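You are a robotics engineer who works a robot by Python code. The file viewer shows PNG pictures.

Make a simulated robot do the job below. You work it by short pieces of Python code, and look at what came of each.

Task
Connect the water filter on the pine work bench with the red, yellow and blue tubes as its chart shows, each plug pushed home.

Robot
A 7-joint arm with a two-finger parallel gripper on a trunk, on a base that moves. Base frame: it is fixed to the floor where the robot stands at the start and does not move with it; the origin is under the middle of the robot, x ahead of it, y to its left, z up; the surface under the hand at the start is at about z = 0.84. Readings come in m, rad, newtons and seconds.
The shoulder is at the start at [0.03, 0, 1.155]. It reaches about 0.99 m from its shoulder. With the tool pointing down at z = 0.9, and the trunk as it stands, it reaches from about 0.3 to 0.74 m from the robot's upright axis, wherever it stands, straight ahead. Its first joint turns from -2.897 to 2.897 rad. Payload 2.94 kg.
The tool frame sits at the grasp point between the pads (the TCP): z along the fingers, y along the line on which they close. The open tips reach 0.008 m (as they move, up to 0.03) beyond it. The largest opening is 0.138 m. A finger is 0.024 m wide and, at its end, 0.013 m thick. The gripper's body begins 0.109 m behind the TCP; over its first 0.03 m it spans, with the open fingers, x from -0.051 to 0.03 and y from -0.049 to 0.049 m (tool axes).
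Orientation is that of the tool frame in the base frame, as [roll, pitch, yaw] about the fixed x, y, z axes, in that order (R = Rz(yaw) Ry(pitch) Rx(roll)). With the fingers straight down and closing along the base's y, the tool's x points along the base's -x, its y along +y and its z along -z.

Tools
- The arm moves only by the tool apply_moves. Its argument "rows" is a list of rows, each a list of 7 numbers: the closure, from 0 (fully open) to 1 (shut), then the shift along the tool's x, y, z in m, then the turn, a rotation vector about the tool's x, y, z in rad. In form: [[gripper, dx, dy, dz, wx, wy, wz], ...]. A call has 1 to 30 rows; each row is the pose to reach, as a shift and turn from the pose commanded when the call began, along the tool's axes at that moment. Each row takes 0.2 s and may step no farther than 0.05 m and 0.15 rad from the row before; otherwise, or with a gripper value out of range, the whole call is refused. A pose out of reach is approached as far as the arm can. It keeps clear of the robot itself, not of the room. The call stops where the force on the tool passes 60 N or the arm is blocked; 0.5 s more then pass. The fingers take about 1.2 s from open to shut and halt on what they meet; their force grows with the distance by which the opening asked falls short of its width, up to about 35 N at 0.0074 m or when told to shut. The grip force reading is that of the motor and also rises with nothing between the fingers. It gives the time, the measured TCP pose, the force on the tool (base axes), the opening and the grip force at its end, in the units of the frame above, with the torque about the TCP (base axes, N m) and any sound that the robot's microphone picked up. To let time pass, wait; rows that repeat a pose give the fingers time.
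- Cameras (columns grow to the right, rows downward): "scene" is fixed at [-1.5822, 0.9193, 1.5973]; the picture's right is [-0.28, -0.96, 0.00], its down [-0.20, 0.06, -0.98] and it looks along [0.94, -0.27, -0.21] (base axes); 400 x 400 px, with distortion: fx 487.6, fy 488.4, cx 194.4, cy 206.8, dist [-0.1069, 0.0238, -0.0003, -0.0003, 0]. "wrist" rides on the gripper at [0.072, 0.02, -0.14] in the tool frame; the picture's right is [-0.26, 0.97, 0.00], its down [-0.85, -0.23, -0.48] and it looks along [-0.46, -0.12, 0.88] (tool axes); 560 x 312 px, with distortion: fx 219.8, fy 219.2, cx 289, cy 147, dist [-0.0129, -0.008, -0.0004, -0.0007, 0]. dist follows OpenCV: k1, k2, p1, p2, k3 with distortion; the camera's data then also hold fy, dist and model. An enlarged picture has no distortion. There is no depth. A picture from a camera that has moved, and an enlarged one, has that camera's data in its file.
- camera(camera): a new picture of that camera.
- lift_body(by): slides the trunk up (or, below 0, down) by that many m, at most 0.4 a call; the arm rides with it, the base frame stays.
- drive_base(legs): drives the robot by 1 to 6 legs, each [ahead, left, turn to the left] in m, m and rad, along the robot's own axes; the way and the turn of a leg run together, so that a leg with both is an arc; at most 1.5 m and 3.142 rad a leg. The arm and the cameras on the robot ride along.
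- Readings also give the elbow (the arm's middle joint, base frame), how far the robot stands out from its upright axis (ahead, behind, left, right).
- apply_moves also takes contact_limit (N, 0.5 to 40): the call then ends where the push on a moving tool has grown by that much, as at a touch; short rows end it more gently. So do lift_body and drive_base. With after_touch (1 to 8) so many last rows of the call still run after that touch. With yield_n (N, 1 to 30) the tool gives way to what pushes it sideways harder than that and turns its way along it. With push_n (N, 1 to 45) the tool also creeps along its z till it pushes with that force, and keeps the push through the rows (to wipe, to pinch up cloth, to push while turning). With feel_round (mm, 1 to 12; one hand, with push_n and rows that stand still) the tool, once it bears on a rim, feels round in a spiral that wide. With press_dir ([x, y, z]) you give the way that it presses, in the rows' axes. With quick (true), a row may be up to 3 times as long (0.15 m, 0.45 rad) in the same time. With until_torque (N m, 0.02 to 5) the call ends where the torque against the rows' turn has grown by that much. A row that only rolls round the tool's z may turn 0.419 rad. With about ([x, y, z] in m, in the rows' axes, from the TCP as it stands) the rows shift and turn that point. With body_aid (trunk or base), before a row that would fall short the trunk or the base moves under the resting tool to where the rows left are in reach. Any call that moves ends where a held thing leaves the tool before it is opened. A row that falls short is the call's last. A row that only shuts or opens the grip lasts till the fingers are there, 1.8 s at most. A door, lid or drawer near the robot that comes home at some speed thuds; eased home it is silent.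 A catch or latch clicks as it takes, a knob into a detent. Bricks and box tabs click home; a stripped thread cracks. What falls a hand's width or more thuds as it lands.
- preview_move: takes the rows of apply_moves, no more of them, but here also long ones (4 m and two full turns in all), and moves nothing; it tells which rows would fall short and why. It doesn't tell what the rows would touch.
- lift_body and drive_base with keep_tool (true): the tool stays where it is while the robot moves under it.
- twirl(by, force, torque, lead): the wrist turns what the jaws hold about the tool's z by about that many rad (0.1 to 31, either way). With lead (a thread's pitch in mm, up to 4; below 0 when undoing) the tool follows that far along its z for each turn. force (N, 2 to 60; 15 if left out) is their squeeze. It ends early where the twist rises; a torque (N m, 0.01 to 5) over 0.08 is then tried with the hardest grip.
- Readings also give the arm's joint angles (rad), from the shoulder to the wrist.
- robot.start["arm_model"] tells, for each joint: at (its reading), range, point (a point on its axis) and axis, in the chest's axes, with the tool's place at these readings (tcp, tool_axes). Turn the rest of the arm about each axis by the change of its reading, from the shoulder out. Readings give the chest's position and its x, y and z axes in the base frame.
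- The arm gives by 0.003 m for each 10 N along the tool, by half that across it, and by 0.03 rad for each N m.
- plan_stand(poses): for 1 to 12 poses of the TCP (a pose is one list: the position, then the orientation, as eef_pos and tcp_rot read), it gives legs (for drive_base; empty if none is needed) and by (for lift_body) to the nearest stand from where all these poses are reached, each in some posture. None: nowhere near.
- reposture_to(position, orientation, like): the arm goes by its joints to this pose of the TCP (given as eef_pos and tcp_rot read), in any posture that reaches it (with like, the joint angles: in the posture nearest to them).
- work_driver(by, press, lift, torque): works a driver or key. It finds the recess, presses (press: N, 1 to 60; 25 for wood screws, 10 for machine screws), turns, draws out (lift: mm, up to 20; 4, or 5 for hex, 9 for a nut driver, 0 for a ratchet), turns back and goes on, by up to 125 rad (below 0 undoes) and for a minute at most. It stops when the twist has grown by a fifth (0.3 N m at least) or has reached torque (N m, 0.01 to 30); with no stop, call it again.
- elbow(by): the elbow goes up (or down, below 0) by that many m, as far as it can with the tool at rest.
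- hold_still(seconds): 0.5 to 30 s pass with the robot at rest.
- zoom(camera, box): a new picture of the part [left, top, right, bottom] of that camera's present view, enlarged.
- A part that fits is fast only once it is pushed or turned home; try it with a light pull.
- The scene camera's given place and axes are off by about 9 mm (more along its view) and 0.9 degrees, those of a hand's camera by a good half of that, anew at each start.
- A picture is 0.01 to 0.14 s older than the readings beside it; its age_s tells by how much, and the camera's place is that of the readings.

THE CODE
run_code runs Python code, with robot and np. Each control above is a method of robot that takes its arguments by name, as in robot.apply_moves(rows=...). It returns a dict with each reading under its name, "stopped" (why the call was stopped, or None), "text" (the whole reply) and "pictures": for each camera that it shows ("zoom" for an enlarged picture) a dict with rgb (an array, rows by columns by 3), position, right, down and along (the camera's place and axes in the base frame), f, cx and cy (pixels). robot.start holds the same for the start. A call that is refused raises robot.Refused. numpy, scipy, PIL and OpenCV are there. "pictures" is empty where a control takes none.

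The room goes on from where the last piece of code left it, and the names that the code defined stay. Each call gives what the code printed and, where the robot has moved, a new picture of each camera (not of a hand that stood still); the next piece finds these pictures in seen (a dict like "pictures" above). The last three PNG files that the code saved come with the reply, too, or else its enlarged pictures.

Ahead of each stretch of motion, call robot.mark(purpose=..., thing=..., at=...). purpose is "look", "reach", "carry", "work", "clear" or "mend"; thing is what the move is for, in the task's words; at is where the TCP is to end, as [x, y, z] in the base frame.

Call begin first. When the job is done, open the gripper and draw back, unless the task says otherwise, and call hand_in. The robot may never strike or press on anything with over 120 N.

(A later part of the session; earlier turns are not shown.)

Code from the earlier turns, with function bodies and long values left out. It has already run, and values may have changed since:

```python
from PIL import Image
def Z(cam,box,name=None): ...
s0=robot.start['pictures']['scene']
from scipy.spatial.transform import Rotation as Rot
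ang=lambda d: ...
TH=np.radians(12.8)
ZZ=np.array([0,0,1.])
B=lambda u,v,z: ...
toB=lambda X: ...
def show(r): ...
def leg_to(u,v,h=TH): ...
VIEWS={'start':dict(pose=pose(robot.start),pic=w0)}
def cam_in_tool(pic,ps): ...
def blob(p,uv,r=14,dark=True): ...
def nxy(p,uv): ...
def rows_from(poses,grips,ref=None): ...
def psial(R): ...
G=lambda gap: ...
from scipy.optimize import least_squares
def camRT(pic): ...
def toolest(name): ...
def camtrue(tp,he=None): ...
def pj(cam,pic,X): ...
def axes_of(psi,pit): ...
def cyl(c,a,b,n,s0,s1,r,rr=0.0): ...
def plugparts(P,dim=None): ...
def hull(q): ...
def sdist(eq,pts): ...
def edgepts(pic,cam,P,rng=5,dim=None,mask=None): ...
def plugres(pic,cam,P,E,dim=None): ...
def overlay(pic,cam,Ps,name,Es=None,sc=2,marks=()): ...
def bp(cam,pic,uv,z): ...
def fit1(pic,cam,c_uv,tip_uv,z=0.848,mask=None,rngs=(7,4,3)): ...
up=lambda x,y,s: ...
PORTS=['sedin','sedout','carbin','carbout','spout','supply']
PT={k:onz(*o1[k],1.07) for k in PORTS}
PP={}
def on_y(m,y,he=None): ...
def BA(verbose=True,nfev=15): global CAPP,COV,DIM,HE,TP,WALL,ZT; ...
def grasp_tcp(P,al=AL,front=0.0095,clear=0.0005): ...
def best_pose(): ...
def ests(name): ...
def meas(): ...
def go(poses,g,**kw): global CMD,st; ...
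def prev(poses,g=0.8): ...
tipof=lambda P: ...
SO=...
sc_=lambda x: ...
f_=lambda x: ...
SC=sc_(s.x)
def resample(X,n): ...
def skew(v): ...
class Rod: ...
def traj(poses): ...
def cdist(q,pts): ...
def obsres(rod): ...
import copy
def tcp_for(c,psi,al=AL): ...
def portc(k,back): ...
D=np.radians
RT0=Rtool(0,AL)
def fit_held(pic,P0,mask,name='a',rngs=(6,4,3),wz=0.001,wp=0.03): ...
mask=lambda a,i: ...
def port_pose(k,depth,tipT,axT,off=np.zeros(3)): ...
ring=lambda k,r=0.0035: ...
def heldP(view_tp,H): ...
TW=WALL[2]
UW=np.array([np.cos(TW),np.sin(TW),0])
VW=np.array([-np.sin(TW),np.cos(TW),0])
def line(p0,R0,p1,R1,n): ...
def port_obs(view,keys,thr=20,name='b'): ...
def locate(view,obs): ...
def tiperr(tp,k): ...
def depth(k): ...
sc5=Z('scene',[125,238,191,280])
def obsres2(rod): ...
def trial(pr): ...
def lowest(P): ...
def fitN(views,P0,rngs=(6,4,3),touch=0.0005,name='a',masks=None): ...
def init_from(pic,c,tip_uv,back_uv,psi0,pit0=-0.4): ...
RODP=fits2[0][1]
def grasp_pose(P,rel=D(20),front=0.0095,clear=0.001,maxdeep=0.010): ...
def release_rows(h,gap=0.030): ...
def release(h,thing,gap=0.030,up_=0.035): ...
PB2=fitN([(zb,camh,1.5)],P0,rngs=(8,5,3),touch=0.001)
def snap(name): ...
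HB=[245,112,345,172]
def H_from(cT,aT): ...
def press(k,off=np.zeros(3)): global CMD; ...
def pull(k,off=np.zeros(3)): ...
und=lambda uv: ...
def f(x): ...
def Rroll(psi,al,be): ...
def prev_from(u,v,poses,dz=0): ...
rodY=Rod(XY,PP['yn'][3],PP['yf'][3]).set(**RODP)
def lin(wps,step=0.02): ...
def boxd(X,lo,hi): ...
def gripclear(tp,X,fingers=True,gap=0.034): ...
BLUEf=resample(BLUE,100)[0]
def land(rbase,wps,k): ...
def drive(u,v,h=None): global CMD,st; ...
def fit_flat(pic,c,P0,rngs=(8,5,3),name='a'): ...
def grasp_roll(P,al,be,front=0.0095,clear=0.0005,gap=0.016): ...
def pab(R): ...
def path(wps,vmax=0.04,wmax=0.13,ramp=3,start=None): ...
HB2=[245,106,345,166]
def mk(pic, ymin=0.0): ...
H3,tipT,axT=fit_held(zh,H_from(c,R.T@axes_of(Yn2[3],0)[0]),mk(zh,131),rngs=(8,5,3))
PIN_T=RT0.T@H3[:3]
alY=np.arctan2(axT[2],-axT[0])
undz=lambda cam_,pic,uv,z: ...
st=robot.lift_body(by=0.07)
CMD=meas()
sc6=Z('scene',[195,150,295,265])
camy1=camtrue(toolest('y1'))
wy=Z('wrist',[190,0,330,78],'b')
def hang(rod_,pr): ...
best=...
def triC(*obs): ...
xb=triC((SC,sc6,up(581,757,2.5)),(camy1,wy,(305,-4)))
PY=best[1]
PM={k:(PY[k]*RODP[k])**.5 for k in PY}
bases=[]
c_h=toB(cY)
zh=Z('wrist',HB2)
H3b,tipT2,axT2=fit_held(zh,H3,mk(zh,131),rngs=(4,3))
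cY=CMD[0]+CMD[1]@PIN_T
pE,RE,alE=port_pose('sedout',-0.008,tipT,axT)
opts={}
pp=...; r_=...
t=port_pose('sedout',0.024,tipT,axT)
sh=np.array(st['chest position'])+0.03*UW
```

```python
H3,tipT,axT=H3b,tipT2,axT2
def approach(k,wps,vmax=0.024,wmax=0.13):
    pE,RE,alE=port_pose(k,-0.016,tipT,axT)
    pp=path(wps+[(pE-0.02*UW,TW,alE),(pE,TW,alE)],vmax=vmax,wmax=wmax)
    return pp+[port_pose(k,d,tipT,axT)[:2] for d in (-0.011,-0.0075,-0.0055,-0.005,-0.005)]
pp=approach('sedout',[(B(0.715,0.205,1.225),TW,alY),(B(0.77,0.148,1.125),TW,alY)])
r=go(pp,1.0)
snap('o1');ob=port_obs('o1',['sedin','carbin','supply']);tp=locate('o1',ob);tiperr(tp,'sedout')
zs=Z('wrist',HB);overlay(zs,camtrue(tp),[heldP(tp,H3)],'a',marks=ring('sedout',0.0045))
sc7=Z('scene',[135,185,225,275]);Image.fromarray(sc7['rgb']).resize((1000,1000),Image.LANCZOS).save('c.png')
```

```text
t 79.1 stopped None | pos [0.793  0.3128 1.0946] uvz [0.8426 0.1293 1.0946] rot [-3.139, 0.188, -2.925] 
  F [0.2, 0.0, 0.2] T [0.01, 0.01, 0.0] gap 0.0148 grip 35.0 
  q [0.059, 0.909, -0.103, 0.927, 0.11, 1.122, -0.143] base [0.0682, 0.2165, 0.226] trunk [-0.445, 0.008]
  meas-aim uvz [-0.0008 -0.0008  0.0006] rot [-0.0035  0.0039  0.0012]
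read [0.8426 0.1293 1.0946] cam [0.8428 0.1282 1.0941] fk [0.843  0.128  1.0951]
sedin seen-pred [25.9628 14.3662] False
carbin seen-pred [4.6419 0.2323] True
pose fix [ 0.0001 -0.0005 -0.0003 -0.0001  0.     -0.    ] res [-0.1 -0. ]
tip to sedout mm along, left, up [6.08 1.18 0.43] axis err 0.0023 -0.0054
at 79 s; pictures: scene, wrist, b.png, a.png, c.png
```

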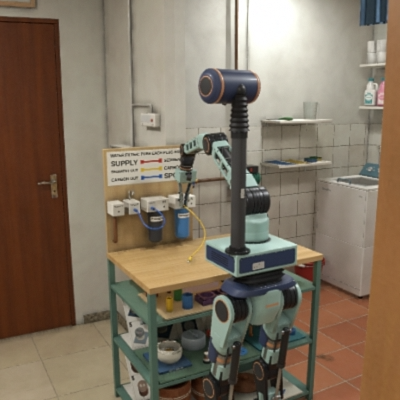

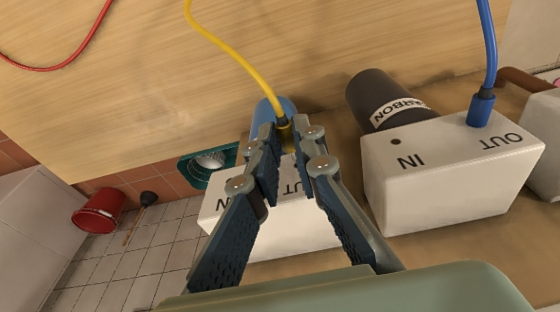

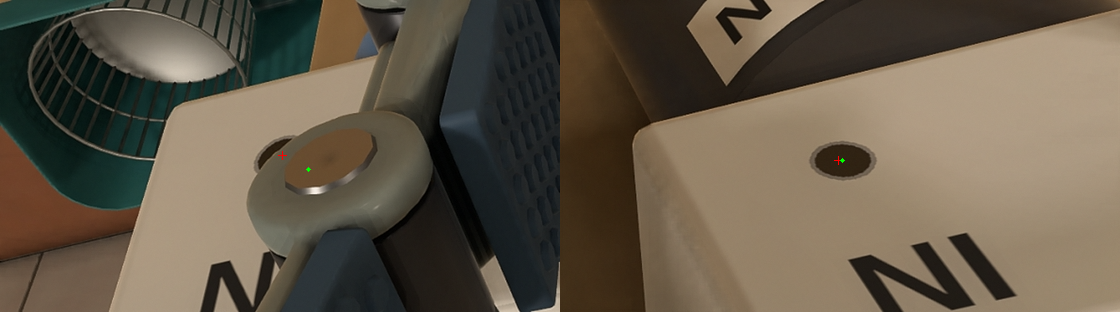

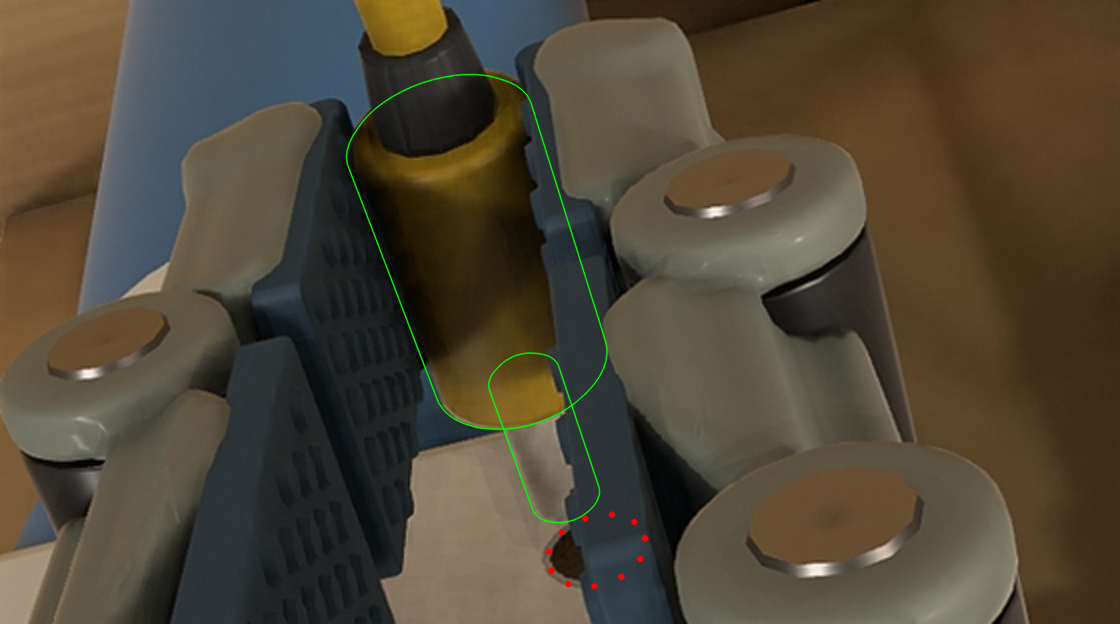

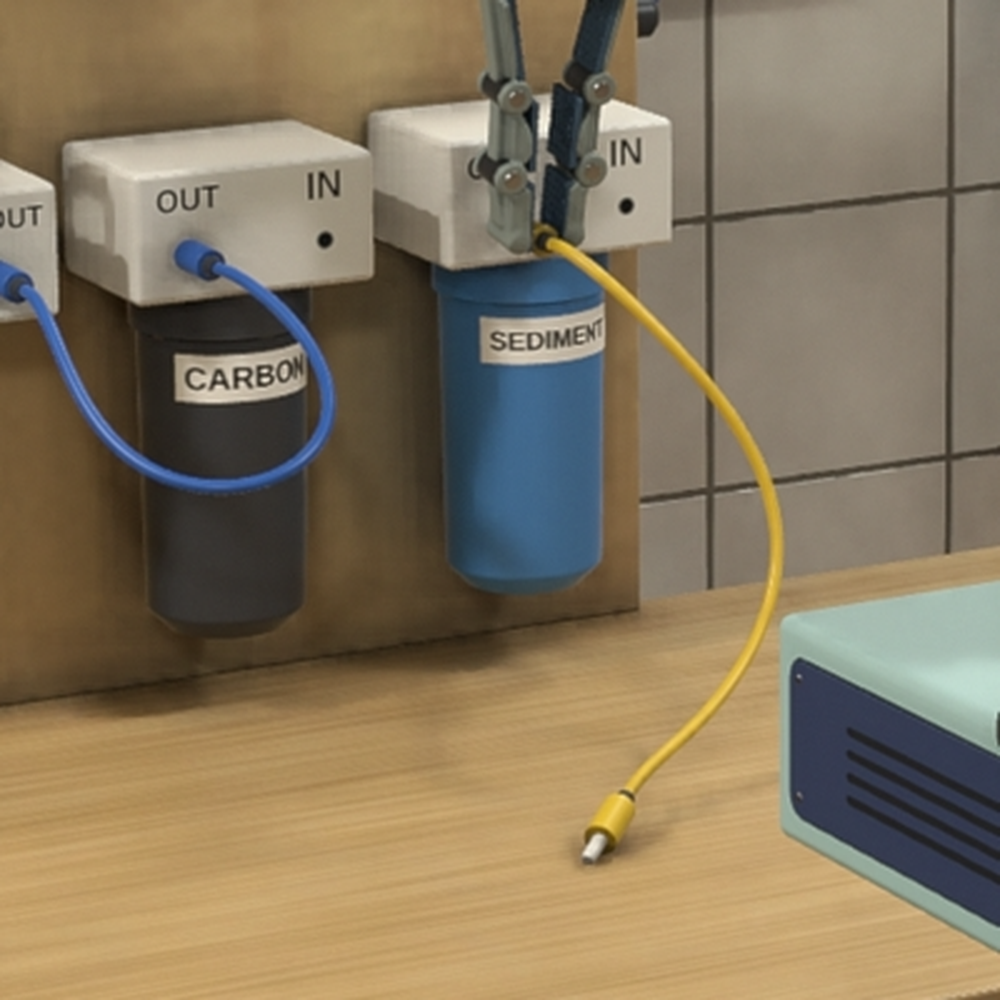

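```python
def feed(k,tp,off=np.zeros(3)):
    global CMD
    CMD=tp;d0=float((tp[0]+tp[1]@tipT-PT[k])@UW)
    robot.mark(purpose='work',thing=THING,at=list(map(float,port_pose(k,0.0157,tipT,axT)[0])))
    pp=[port_pose(k,d,tipT,axT,off=off)[:2] for d in (d0*0.7,d0*0.35,0.0005,0.0035,0.007,0.010,0.013,0.0165)]
    r=go(pp,1.0,contact_limit=8);tiperr(meas(),k);return depth(k)>0.009
THING='first plug of the yellow tube, into SEDIMENT OUT';off=-0.0003*VW
if feed('sedout',tp,off):
    if press('sedout',off): home3=pull('sedout',off)
zs=Z('wrist',HB);Image.fromarray(zs['rgb']).resize((1120,624),Image.LANCZOS).save('a.png')
```

```text
t 81.4 stopped stopped in row 8: the force on the tool changed by as much as was asked; the commanded pose now lies on the row's line, as far along as the tool got | pos [0.8093 0.3167 1.0954] uvz [0.8594 0.1295 1.0954] rot [3.142, 0.196, -2.937] 
  F [-0.3, -1.4, 0.5] T [-0.05, 0.0, -0.08] gap 0.0148 grip 35.2 
  q [0.059, 0.972, -0.103, 0.806, 0.112, 1.171, -0.122] base [0.0684, 0.2165, 0.226] trunk [-0.445, 0.008]
  meas-aim uvz [-0.0055  0.001   0.0015] rot [ 0.0003 -0.0035 -0.0104]
   ["stopped in row 8: the force on the tool changed by as much as was asked; the commanded pose now lies on the row's line, as far along as the tool got"]
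tip to sedout mm along, left, up [-11.12  -0.23  -1.66] axis err -0.0099 0.0035
t 83.6 stopped None | pos [0.8138 0.3188 1.0958] uvz [0.8642 0.1306 1.0958] rot [-3.141, 0.176, -2.935] 
  F [-17.6, -5.4, 0.5] T [-0.05, 0.31, 0.0] gap 0.0148 grip 34.9 
  q [0.065, 1.04, -0.103, 0.674, 0.11, 1.257, -0.113] base [0.0681, 0.2165, 0.226] trunk [-0.445, 0.008]
  meas-aim uvz [-0.0077  0.0006  0.0017] rot [-0.004   0.016  -0.0084]
   ['heard: snap']
tip to sedout mm along, left, up [-15.42   0.13  -1.12] axis err -0.008 -0.0165
t 84.6 stopped None | pos [0.8139 0.3174 1.0936] uvz [0.864  0.1292 1.0936] rot [-3.14, 0.199, -2.937] 
  F [5.2, -1.7, 0.0] T [-0.03, -0.05, -0.04] gap 0.0148 grip 34.6 
  q [0.061, 0.984, -0.101, 0.782, 0.112, 1.18, -0.122] base [0.0683, 0.2165, 0.226] trunk [-0.445, 0.008]
  meas-aim uvz [0.0024 0.0011 0.0003] rot [-0.0002 -0.0067 -0.0106]
   ['mean force: [3.88, -1.62, -0.73]']
tip to sedout mm along, left, up [-15.24  -0.39  -0.54] axis err -0.0102 0.0065
at 85 s; pictures: scene, wrist, a.png
```

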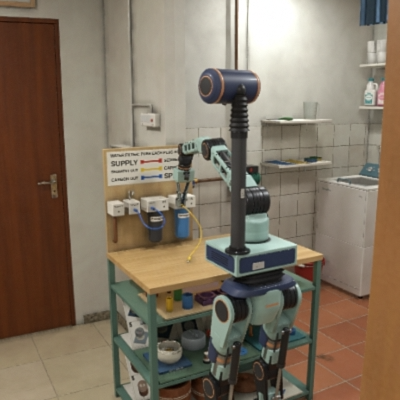

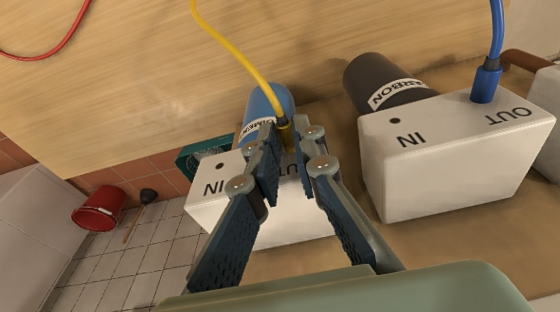

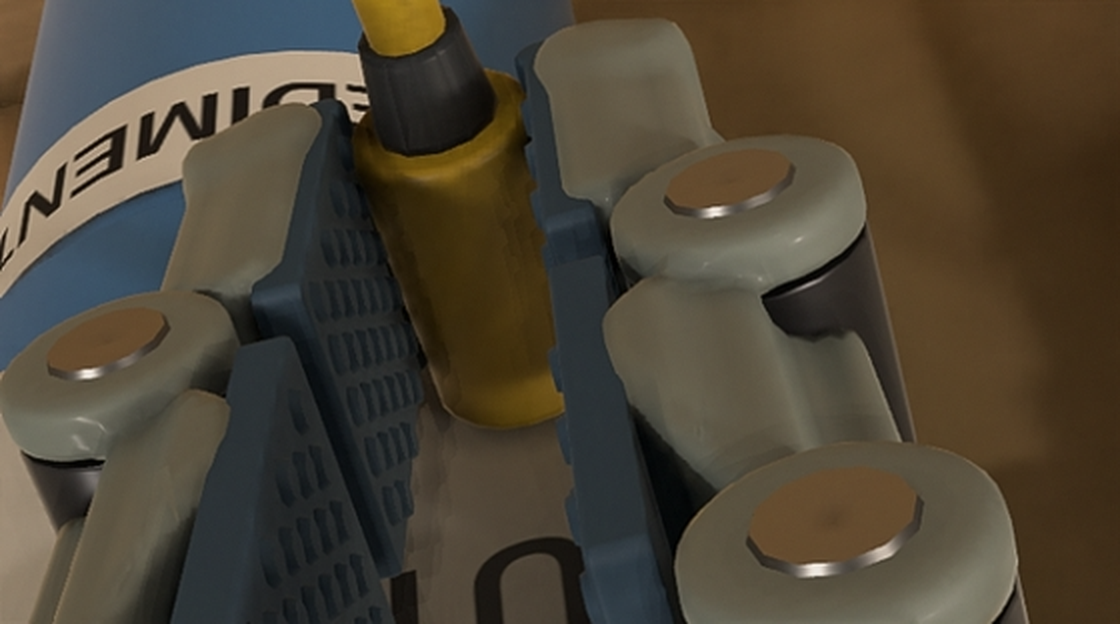

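```python
sc8=Z('scene',[158,222,224,288]);Image.fromarray(sc8['rgb']).resize((1000,1000),Image.LANCZOS).save('c.png')
g=sc8['rgb'].astype(int);m=(g.min(2)>170)&(g[...,2]>0.8*g[...,0]);m[:150]=0;m[:,280:]=0;yy,xx=np.nonzero(m);print(xx.min(),xx.max(),yy.min(),yy.max())
# scene camera again, with the refined ports
SO2=[(p,uv,X) for (p,uv,_),X in zip(SO,[PT[k] for k in PORTS]+[tipof(PP[k]) for k in ('rn','rf','yn','yf','bf','bn')])]+[(sc5,np.array(up(223,632,2.5)),tipof(PB2))]
c0_,M0=camRT(s0);sc_=lambda x:(c0_+x[:3],M0@Rot.from_rotvec(x[3:]).as_matrix())
s=least_squares(lambda x:np.r_[np.concatenate([(pj(sc_(x),p,X)[0]-uv)/1.5 for p,uv,X in SO2]),x[:3]/0.008,x[3:]/0.012],np.zeros(6),x_scale=1e-3);SC=sc_(s.x)
P0=init_from(sc7,SC,up(588,859,2.5),up(629,792,2.5),D(150));print(toB(P0[:3]),np.degrees(P0[3:]));overlay(sc8,SC,[P0],'a',sc=3)
```

```text
178 185 231 242
[0.6533 0.1937 0.8515] [142.3447 -19.0591]
at 85 s; pictures: c.png, a.png
```

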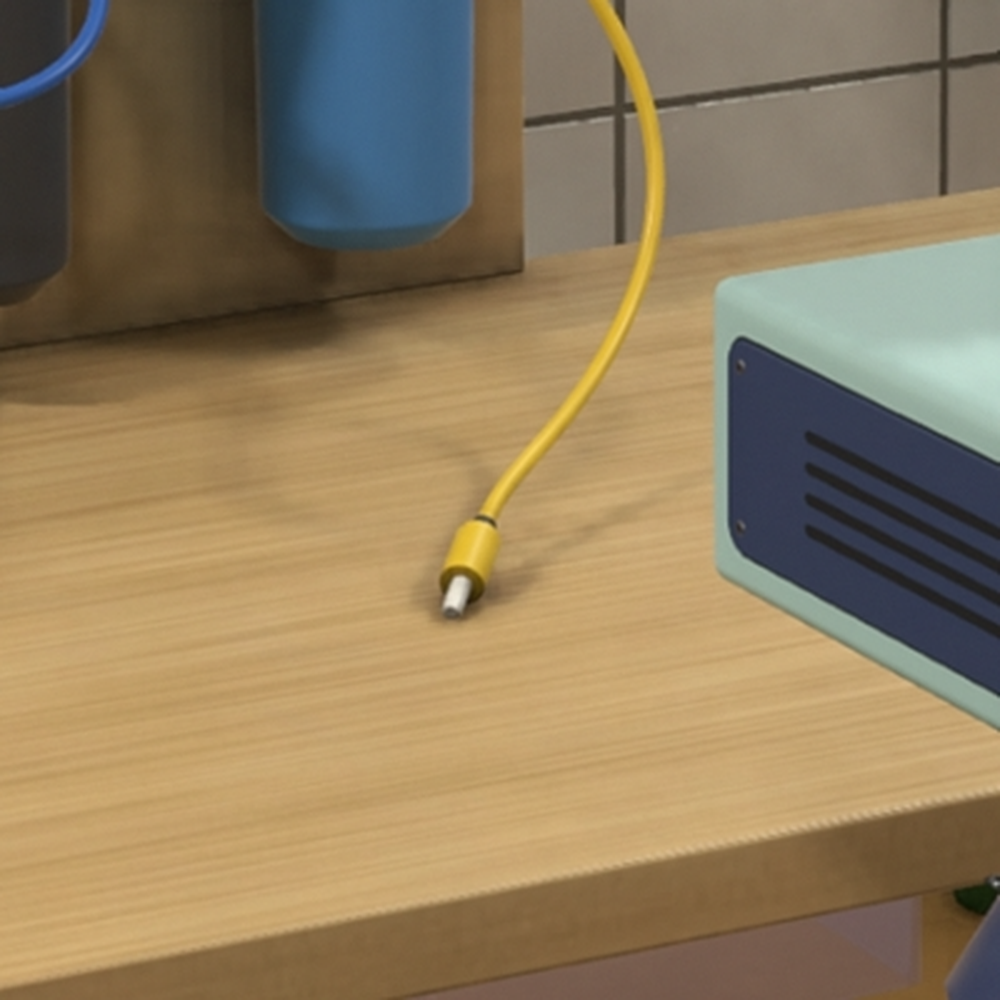

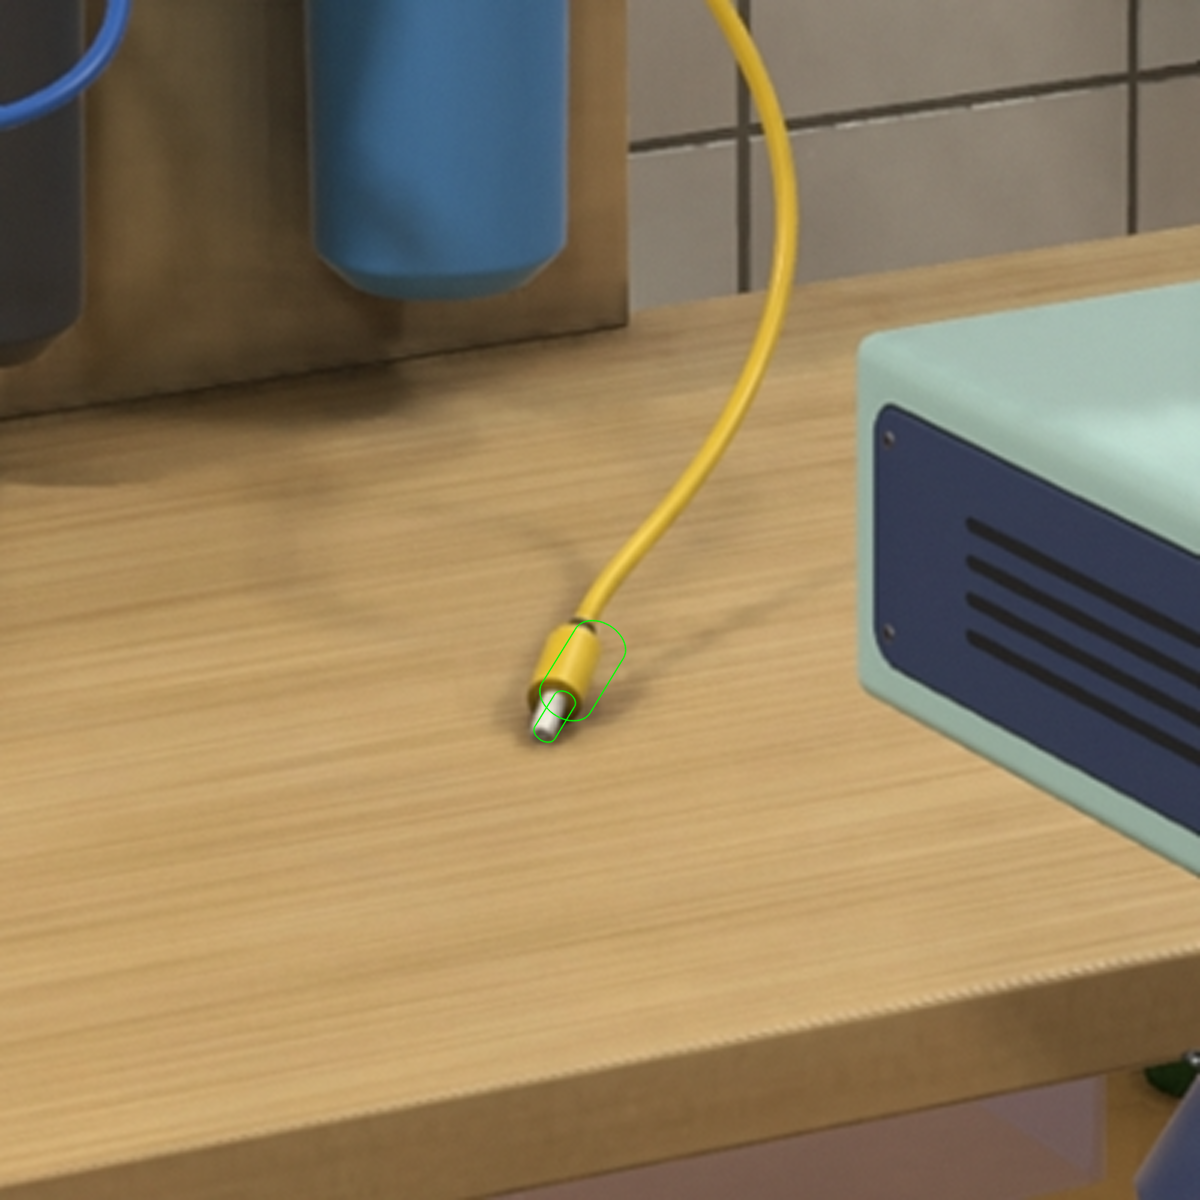

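```python
P0=init_from(sc8,SC,up(452,610,2.5),up(487,517,2.5),D(150));print(toB(P0[:3]),np.degrees(P0[3:]))
# the yellow tube's line from the scene picture, its length and the wrist picture
snap('o2');camo=camtrue(toolest('o2'));wo=Z('wrist',[150,0,330,101]);wpic=VIEWS['o2']['pic'];und=lambda uv:(lambda m:np.array([wo['cx']+wo['f']*m[0],wo['cy']+wo['f']*m[1]]))(nxy(wpic,uv))
wl=np.array([und(q) for q in [(276,108),(262,84),(243,62),(220,42),(201,22),(193,4)]])
sl=np.array([(600,5),(632,60),(652,125),(656,190),(645,265),(618,335),(580,400),(535,452),(503,490)])/2.5
def tube_fit(e0,d0,e1,d1,L,X0,terms,n=24):
    def f(x):
        X=np.r_[[e0],x.reshape(-1,3),[e1]];Xe=np.r_[[e0+d0*L/n],X,[e1+d1*L/n]]
        return np.r_[(np.linalg.norm(np.diff(X,axis=0),axis=1)-L/n)/3e-4,np.diff(Xe,2,axis=0).ravel()/0.003,np.concatenate([cdist(pj(c,p,X[s]),pts)/w for c,p,s,pts,w in terms])]
    s=least_squares(f,resample(X0,n)[0][1:-1].ravel(),x_scale=1e-3,diff_step=2e-4,max_nfev=30);return np.r_[[e0],s.x.reshape(-1,3),[e1]]
a0=axes_of(*P0[3:])[0];e0=PT['sedout']-0.034*UW
YEL=tube_fit(e0,UW,P0[:3]-0.021*a0,a0,0.357,np.r_[[e0],r_.x[:20]],[(SC,sc8,slice(None),sl,1.0),(camo,wo,slice(0,14),wl,3.0)]);print(np.array([toB(x) for x in YEL[::3]]).round(3));YELf=resample(YEL,100)[0]
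tg,Rg,alg,cT,low=grasp_pose(P0,rel=D(20));print(toB(tg),np.degrees(alg));hov=tg+[0,0,0.05]
e=home3[0]-home3[1][:,2]*0.035
pp=path([(B(0.755,0.175,1.125),D(65),D(8)),(hov+[0,0,0.06],P0[3]-0.08,alg),(hov,P0[3],alg)],start=(e,home3[1]),vmax=0.035,wmax=0.14);print(len(pp));prev(pp+[(tg,Rg)])
for q in pp[::2]+[(tg,Rg)]: print(toB(q[0]).round(3),'yel',gripclear(q,YELf[:-8]),'blue',min(gripclear(q,BLUEf).values()))
```

```text
[0.6573 0.1963 0.8515] [151.0255 -18.9914]
read [0.864  0.1292 1.0936] cam [0.8637 0.1299 1.0963] fk [0.8635 0.131  1.0956]
[[0.851 0.129 1.07 ]
 [0.814 0.117 1.051]
 [0.793 0.094 1.018]
 [0.777 0.075 0.981]
 [0.763 0.069 0.94 ]
 [0.747 0.085 0.902]
 [0.727 0.115 0.877]
 [0.701 0.15  0.866]
 [0.672 0.183 0.858]]
[0.6617 0.1923 0.8712] 1.0086030050072539
21
every row is in reach
[0.852 0.132 1.129] yel {'body': 0.16, 'cam': 0.177, 'wrist': 0.24, 'fing': 0.025} blue 0.11
[0.823 0.146 1.128] yel {'body': 0.164, 'cam': 0.185, 'wrist': 0.244, 'fing': 0.029} blue 0.093
[0.792 0.162 1.127] yel {'body': 0.165, 'cam': 0.195, 'wrist': 0.245, 'fing': 0.032} blue 0.078
[0.764 0.173 1.126] yel {'body': 0.166, 'cam': 0.202, 'wrist': 0.246, 'fing': 0.048} blue 0.081
[0.741 0.178 1.121] yel {'body': 0.167, 'cam': 0.205, 'wrist': 0.246, 'fing': 0.061} blue 0.092
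[0.719 0.182 1.109] yel {'body': 0.16, 'cam': 0.201, 'wrist': 0.236, 'fing': 0.073} blue 0.089
[0.699 0.186 1.089] yel {'body': 0.148, 'cam': 0.186, 'wrist': 0.22, 'fing': 0.089} blue 0.074
[0.681 0.189 1.061] yel {'body': 0.139, 'cam': 0.16, 'wrist': 0.2, 'fing': 0.11} blue 0.067
[0.666 0.192 1.02 ] yel {'body': 0.132, 'cam': 0.125, 'wrist': 0.177, 'fing': 0.126} blue 0.069
[0.662 0.192 0.955] yel {'body': 0.126, 'cam': 0.079, 'wrist': 0.14, 'fing': 0.064} blue 0.072
[0.662 0.192 0.921] yel {'body': 0.126, 'cam': 0.066, 'wrist': 0.125, 'fing': 0.036} blue 0.064
[0.662 0.192 0.871] yel {'body': 0.109, 'cam': 0.062, 'wrist': 0.112, 'fing': 0.024} blue 0.064
at 85 s; pictures: scene, wrist, 173_zoom.png
```

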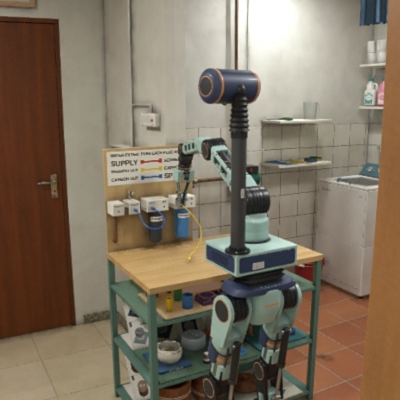

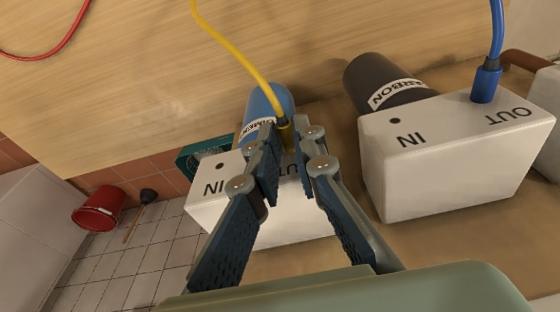

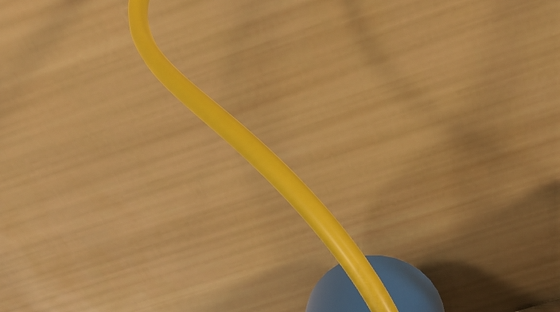

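```python
release(home3,'first plug of the yellow tube')
robot.mark(purpose='reach',thing='second plug of the yellow tube',at=list(map(float,tg)))
pp=path([(B(0.755,0.175,1.125),D(65),D(8)),(hov+[0,0,0.06],P0[3]-0.08,alg),(hov,P0[3],alg)],vmax=0.035,wmax=0.14)
r=go(pp+[pp[-1]],G(0.034));snap('h4');camh=camtrue(toolest('h4'))
zb=Z('wrist',[240,88,340,144]);overlay(zb,camh,[P0],'a')
```

```text
t 86.3 stopped None | pos [0.8067 0.3179 1.1292] uvz [0.8571 0.1313 1.1292] rot [3.141, 0.202, -2.925] 
  F [0.0, -0.8, 0.2] T [0.02, 0.0, 0.0] gap 0.0295 grip 0.0 
  q [0.061, 0.942, -0.099, 0.766, 0.106, 1.237, -0.126] base [0.0682, 0.2165, 0.226] trunk [-0.445, 0.008]
  meas-aim uvz [-0.0005  0.0029  0.0007] rot [ 0.0026 -0.0091  0.0018]
t 91.2 stopped None | pos [0.6017 0.3352 0.9225] uvz [0.661  0.1936 0.9225] rot [-3.137, 0.012, -0.506] 
  F [-0.8, 0.5, 0.3] T [-0.03, -0.04, -0.04] gap 0.0335 grip 0.0 
  q [0.265, 0.831, 0.349, 1.696, -0.393, 0.691, -2.124] base [0.0682, 0.2165, 0.226] trunk [-0.445, 0.008]
  meas-aim uvz [-0.0003  0.002   0.0007] rot [ 0.0013 -0.0071 -0.0004]
read [0.661  0.1936 0.9225] cam [0.6622 0.1955 0.9209] fk [0.6618 0.1951 0.9213]
at 91 s; pictures: scene, wrist, a.png
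```

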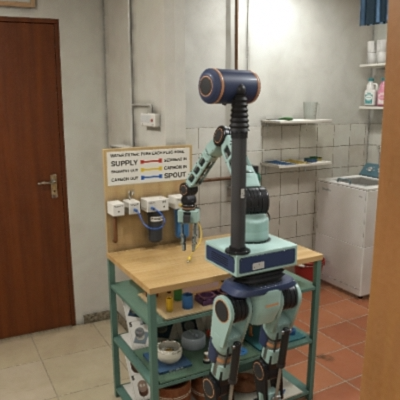

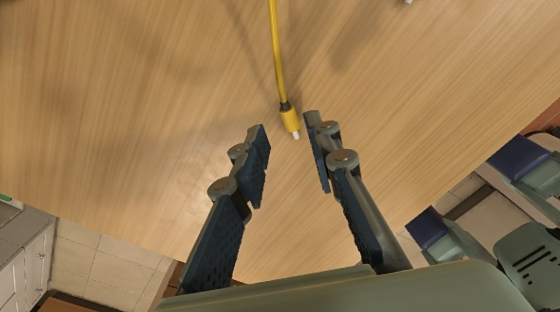

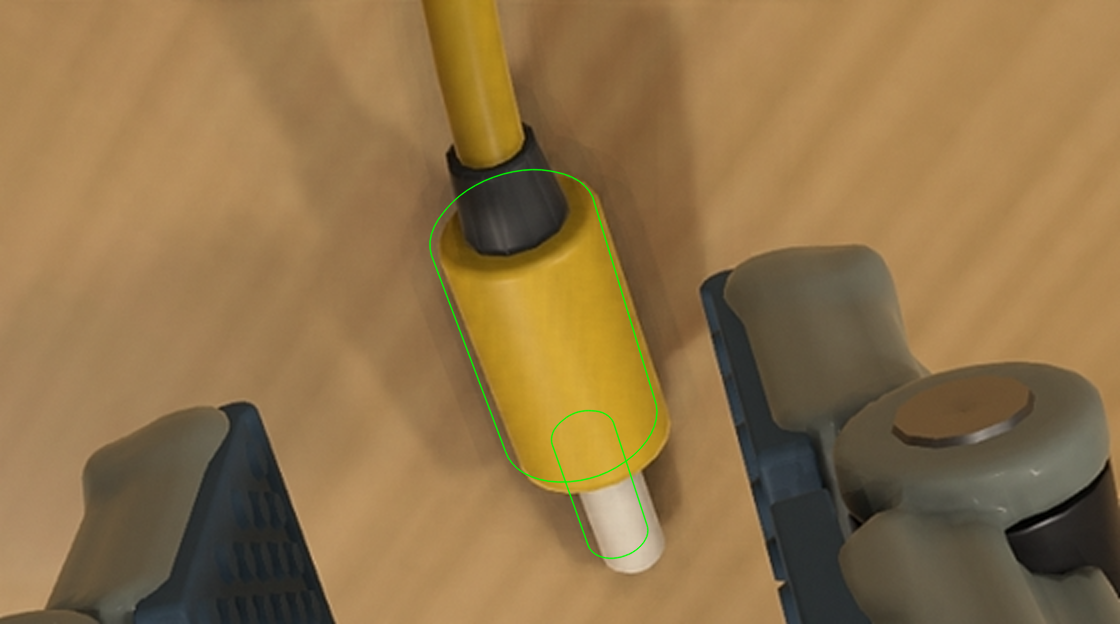

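```python
PY2=fitN([(zb,camh,1.5)],P0,rngs=(10,6,3),touch=0.001)
def rebase(name,w=0.75):
    global CMD
    p,R=toolest(name);p=(2*p+best_pose()[2])/3
    CMD=(CMD[0]+w*(p-CMD[0]),Rot.from_rotvec(w*Rot.from_matrix(R@CMD[1].T).as_rotvec()).as_matrix()@CMD[1])
rebase('h4')
tg,Rg,alg,cT,low=grasp_pose(PY2,rel=D(21),clear=0.0015);print(toB(tg),np.degrees(alg),cT,low)
robot.mark(purpose='reach',thing='second plug of the yellow tube',at=list(map(float,tg)))
pp=path([(tg+[0,0,0.025],PY2[3],alg),(tg,PY2[3],alg)],vmax=0.02,ramp=3)
r=go(pp+[pp[-1]],G(0.034));snap('g4')
zg=Z('wrist',HB);camg=camtrue(toolest('g4'));PY2b=fitN([(zg,camg,1.5)],PY2,rngs=(10,5,3),touch=0.001,name='b')
p,R=toolest('g4');print('in tool',R.T@(PY2b[:3]-p),R.T@axes_of(*PY2b[3:])[0])
```

```text
plug [0.6561 0.1964 0.8515] heading,pitch [152.2774 -16.0213] lowest 0.8409 sd [0.0004 0.0003 0.0011 0.0038 0.0144] [0.26]
[0.6614 0.1918 0.8718] 4.978708361498952 [-0.0053  0.      0.0208] 0.8410359041650566
t 92.5 stopped None | pos [0.6048 0.3342 0.8717] uvz [0.6638 0.1919 0.8717] rot [-3.137, 0.085, -0.489] 
  F [-0.7, 0.2, -0.2] T [0.01, 0.01, 0.01] gap 0.0335 grip 0.0 
  q [0.298, 0.974, 0.365, 1.606, -0.387, 0.702, -2.19] base [0.0682, 0.2165, 0.226] trunk [-0.445, 0.008]
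  meas-aim uvz [ 0.0014  0.0004 -0.0004] rot [ 0.0032 -0.0038 -0.0055]
read [0.6638 0.1919 0.8717] cam [0.663  0.1917 0.8714] fk [0.6618 0.1924 0.871 ]
plug [0.6574 0.1966 0.8517] heading,pitch [152.0636 -16.0294] lowest 0.8411 sd [0.0004 0.0003 0.0008 0.0035 0.0104] [0.27]
in tool [-0.006   0.0004  0.0204] [-0.9339  0.0028  0.3576]
at 93 s; pictures: scene, wrist, a.png, b.png
```

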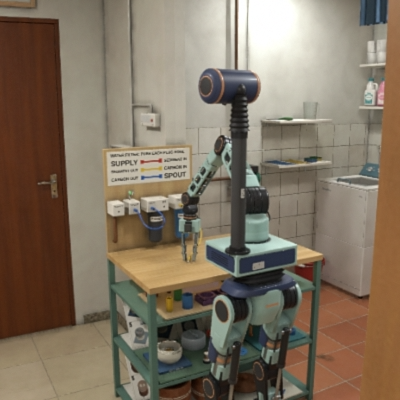

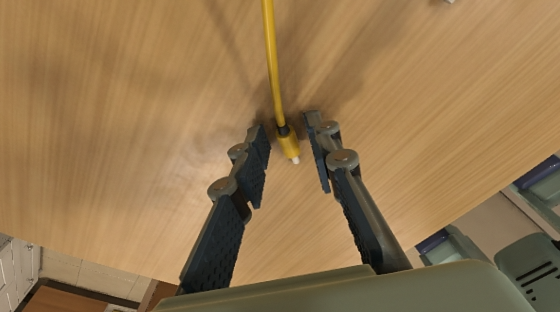

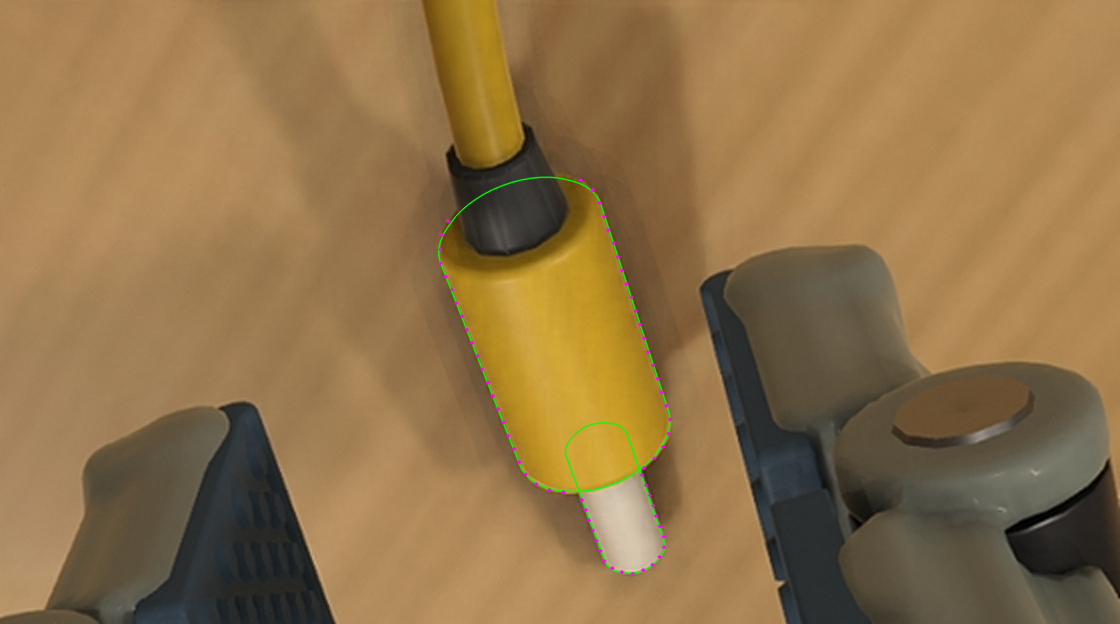

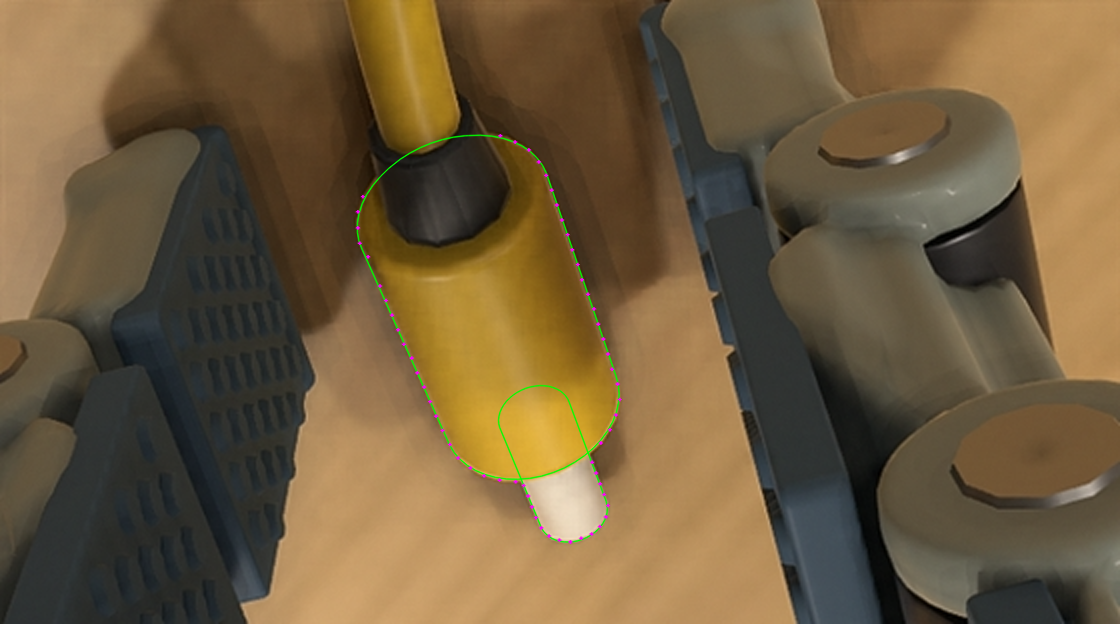

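```python
p,R=CMD
r=go([(p,R)]*3,[G(0.022),1,1]);snap('g4c');zh=Z('wrist',HB)
p,R=toolest('g4');c=R.T@(PY2b[:3]-p);c[1]=0
H4,tipT,axT=fit_held(zh,H_from(c,R.T@axes_of(*PY2b[3:])[0]),mk(zh,134),rngs=(8,5,3),wz=0.0006,wp=0.015);PIN_T=RT0.T@H4[:3]
p0,R0=CMD;ps0,al0,_=pab(R0);alE=port_pose('carbin',0,tipT,axT)[2]
def approach(k,wps,vmax=0.024,wmax=0.13,lead=0.02,dpsi=0.0):
    pE,RE,alE=port_pose(k,-0.016,tipT,axT)
    pp=path(wps+[(pE-lead*UW,TW+dpsi,alE),(pE,TW,alE)],vmax=vmax,wmax=wmax)
    return pp+[port_pose(k,d,tipT,axT)[:2] for d in (-0.011,-0.0075,-0.0055,-0.005,-0.005)]
pp=approach('carbin',[(p0+B(0.003,0,0.035),ps0-0.08,al0),(B(0.705,0.195,0.99),D(100),D(11)),(B(0.765,0.203,1.07),D(52),D(17))],vmax=0.03,wmax=0.14,dpsi=0.1);print(len(pp));prev(pp+[port_pose('carbin',0.026,tipT,axT)[:2]],1)
for q in pp[::2]:
    t=q[0]+q[1]@tipT;bo=q[0]+q[1]@(PIN_T-0.021*axT)
    print(toB(q[0]).round(3),np.degrees(pab(q[1])[0]).round(),'blue',gripclear(q,BLUEf,gap=0.015),'tip',np.linalg.norm(BLUEf-t,axis=1).min().round(3),'span',np.linalg.norm(bo-e0).round(3))
```

```text
t 93.9 stopped None | pos [0.6048 0.3329 0.8721] uvz [0.6635 0.1906 0.8721] rot [-3.137, 0.085, -0.489] 
  F [-0.2, -0.6, 0.4] T [0.01, -0.01, -0.02] gap 0.0149 grip 35.0 
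  q [0.298, 0.97, 0.365, 1.606, -0.387, 0.702, -2.19] base [0.0682, 0.2165, 0.226] trunk [-0.445, 0.008]
  meas-aim uvz [ 0.0019 -0.0005  0.0008] rot [ 0.0032 -0.0038 -0.0055]
   ['mean force: [0.11, -0.04, 0.2]']
read [0.6635 0.1906 0.8721] cam [0.6638 0.1915 0.8711] fk [0.6631 0.192  0.873 ]
held: centre [-0.0055  0.0004  0.0203] yaw,pitch [ 0.1343 -1.1499] tip [-0.032   0.0005  0.0306] res 0.22104138230770332
26
every row is in reach
[0.662 0.192 0.881] 151.0 blue {'body': 0.064, 'cam': 0.126, 'wrist': 0.082, 'fing': 0.089} tip 0.202 span 0.276
[0.669 0.192 0.926] 142.0 blue {'body': 0.056, 'cam': 0.13, 'wrist': 0.105, 'fing': 0.079} tip 0.162 span 0.241
[0.681 0.193 0.953] 127.0 blue {'body': 0.054, 'cam': 0.14, 'wrist': 0.119, 'fing': 0.076} tip 0.129 span 0.217
[0.694 0.194 0.973] 111.0 blue {'body': 0.062, 'cam': 0.15, 'wrist': 0.133, 'fing': 0.076} tip 0.103 span 0.199
[0.709 0.195 0.997] 96.0 blue {'body': 0.081, 'cam': 0.161, 'wrist': 0.155, 'fing': 0.077} tip 0.078 span 0.177
[0.727 0.197 1.026] 81.0 blue {'body': 0.109, 'cam': 0.171, 'wrist': 0.185, 'fing': 0.066} tip 0.057 span 0.153
[0.747 0.2   1.054] 66.0 blue {'body': 0.129, 'cam': 0.178, 'wrist': 0.208, 'fing': 0.043} tip 0.047 span 0.131
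[0.767 0.204 1.071] 50.0 blue {'body': 0.136, 'cam': 0.172, 'wrist': 0.216, 'fing': 0.03} tip 0.049 span 0.116
[0.784 0.211 1.081] 35.0 blue {'body': 0.138, 'cam': 0.162, 'wrist': 0.218, 'fing': 0.023} tip 0.053 span 0.109
[0.806 0.218 1.087] 20.0 blue {'body': 0.129, 'cam': 0.148, 'wrist': 0.21, 'fing': 0.023} tip 0.061 span 0.103
[0.829 0.218 1.087] 12.0 blue {'body': 0.118, 'cam': 0.136, 'wrist': 0.198, 'fing': 0.026} tip 0.07 span 0.094
[0.838 0.218 1.087] 12.0 blue {'body': 0.116, 'cam': 0.133, 'wrist': 0.195, 'fing': 0.027} tip 0.073 span 0.092
[0.84  0.218 1.087] 12.0 blue {'body': 0.115, 'cam': 0.132, 'wrist': 0.195, 'fing': 0.028} tip 0.074 span 0.091
at 94 s; pictures: scene, wrist, a.png
```

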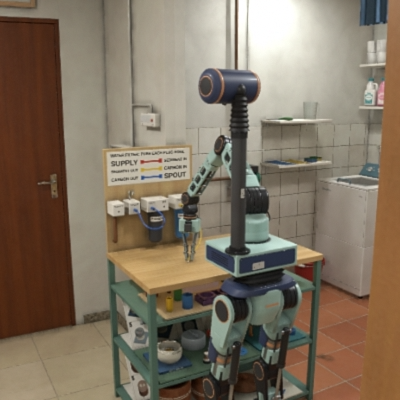

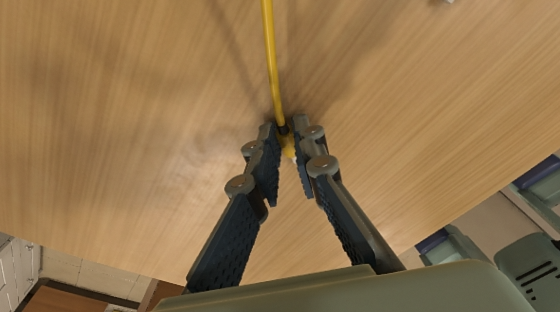

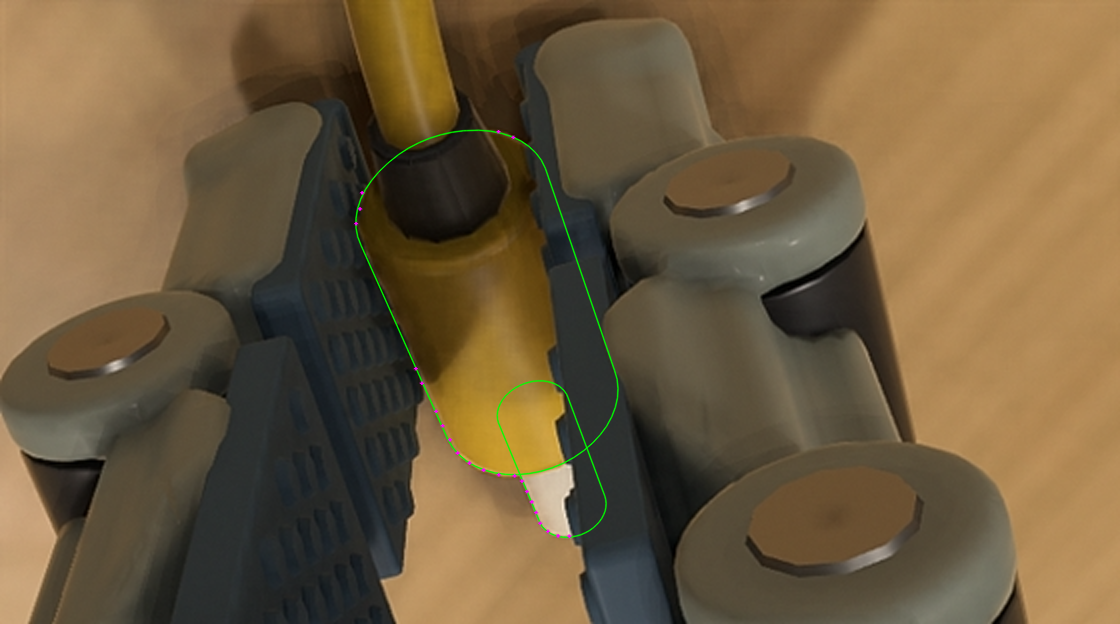

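```python
robot.mark(purpose='carry',thing='second plug of the yellow tube, to CARBON IN',at=list(map(float,pp[-1][0])))
r=go(pp,1.0)
snap('i1');ob=port_obs('i1',['sedin','supply']);tp=locate('i1',ob);tiperr(tp,'carbin')
zs=Z('wrist',HB);overlay(zs,camtrue(tp),[heldP(tp,H4)],'a',marks=ring('carbin',0.0046))
```

```text
t 99.2 stopped None | pos [0.7716 0.3983 1.0852] uvz [0.8407 0.2175 1.0852] rot [3.139, 0.375, -2.931] 
  F [0.1, 1.1, 0.2] T [0.04, 0.02, -0.01] gap 0.0149 grip 34.3 
  q [-0.141, 0.757, -0.18, 1.283, 0.161, 0.74, -0.051] base [0.0682, 0.2165, 0.226] trunk [-0.445, 0.008]
  meas-aim uvz [ 0.0002 -0.0012 -0.0016] rot [ 0.0036 -0.0052 -0.0033]
read [0.8407 0.2175 1.0852] cam [0.8418 0.2168 1.0861] fk [0.8402 0.2165 1.085 ]
sedin seen-pred [-4.0846 -0.3473] True
pose fix [ 0.0003  0.0005 -0.      0.     -0.      0.0001] res [0.1 0. ]
tip to carbin mm along, left, up [3.47 0.75 0.88] axis err -0.0003 0.0051
at 99 s; pictures: scene, wrist, b.png, a.png
```

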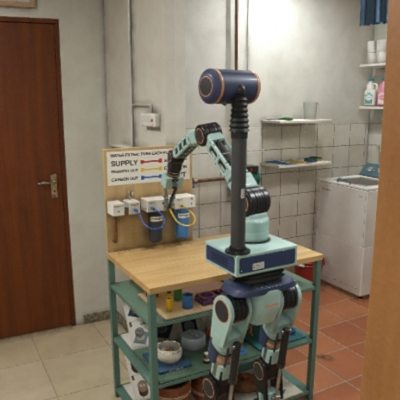

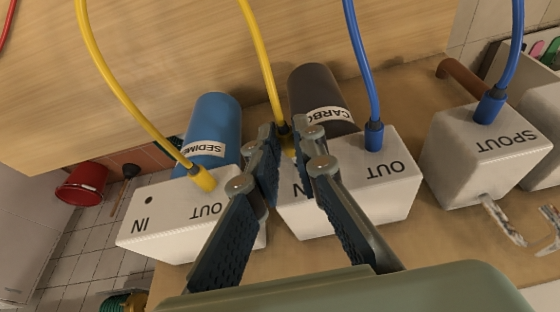

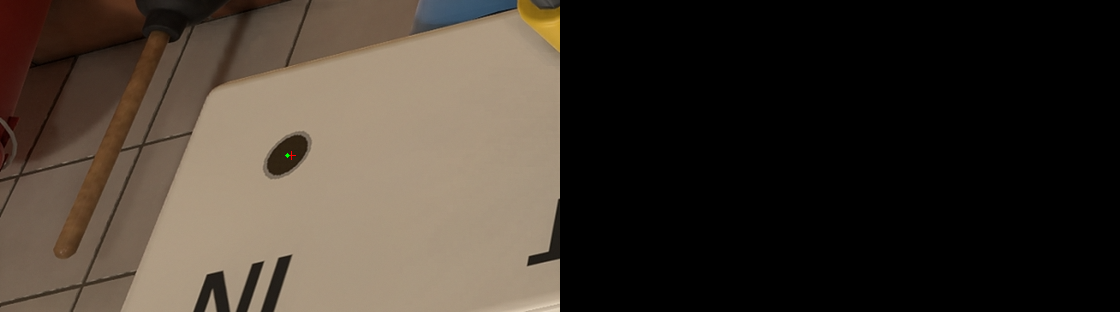

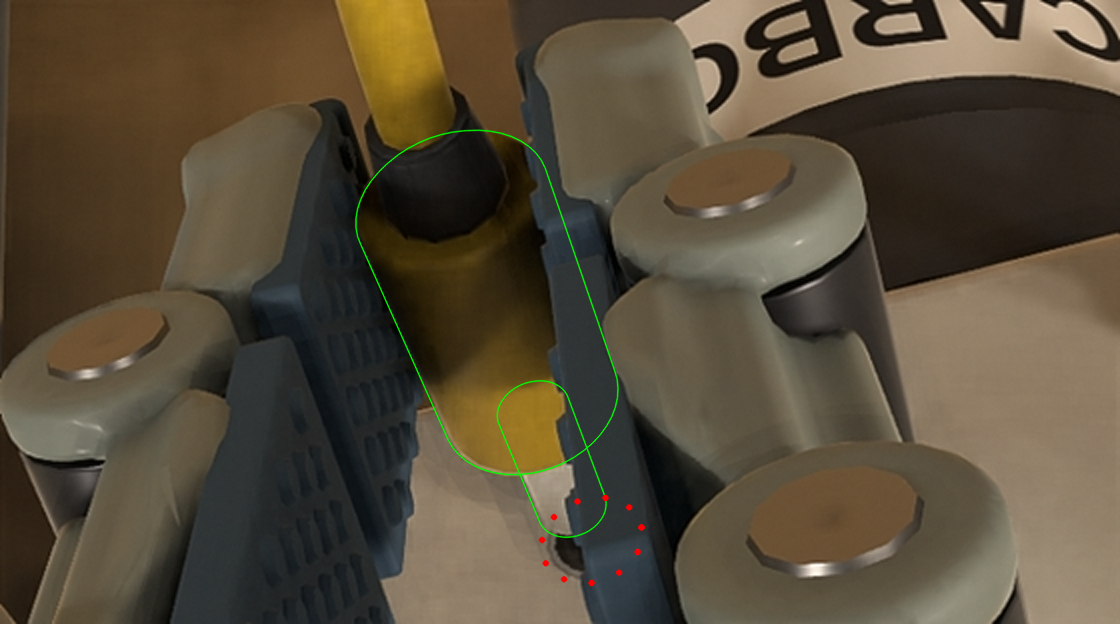

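```python
THING='second plug of the yellow tube, into CARBON IN';off=0.0000*VW-0.0002*ZZ
if feed('carbin',tp,off):
    if press('carbin',off): home4=pull('carbin',off)
zs=Z('wrist',HB);Image.fromarray(zs['rgb']).resize((1120,624),Image.LANCZOS).save('a.png')
sc9=Z('scene',[100,175,220,295]);Image.fromarray(sc9['rgb']).resize((1000,1000),Image.LANCZOS).save('b.png')
```

```text
t 101.5 stopped stopped in row 8: the force on the tool changed by as much as was asked; the commanded pose now lies on the row's line, as far along as the tool got | pos [0.785  0.4018 1.0879] uvz [0.8545 0.2179 1.0879] rot [-3.139, 0.366, -2.93] 
  F [-2.1, -1.7, 2.0] T [-0.02, -0.08, -0.03] gap 0.0149 grip 35.2 
  q [-0.141, 0.801, -0.183, 1.19, 0.155, 0.798, -0.037] base [0.0683, 0.2165, 0.226] trunk [-0.445, 0.009]
  meas-aim uvz [-0.0077  0.0004  0.0018] rot [-0.003   0.0026 -0.0042]
   ["stopped in row 8: the force on the tool changed by as much as was asked; the commanded pose now lies on the row's line, as far along as the tool got"]
tip to carbin mm along, left, up [-8.72 -0.11 -1.45] axis err -0.0019 -0.0031
at 101 s; pictures: scene, wrist, a.png, b.png
```

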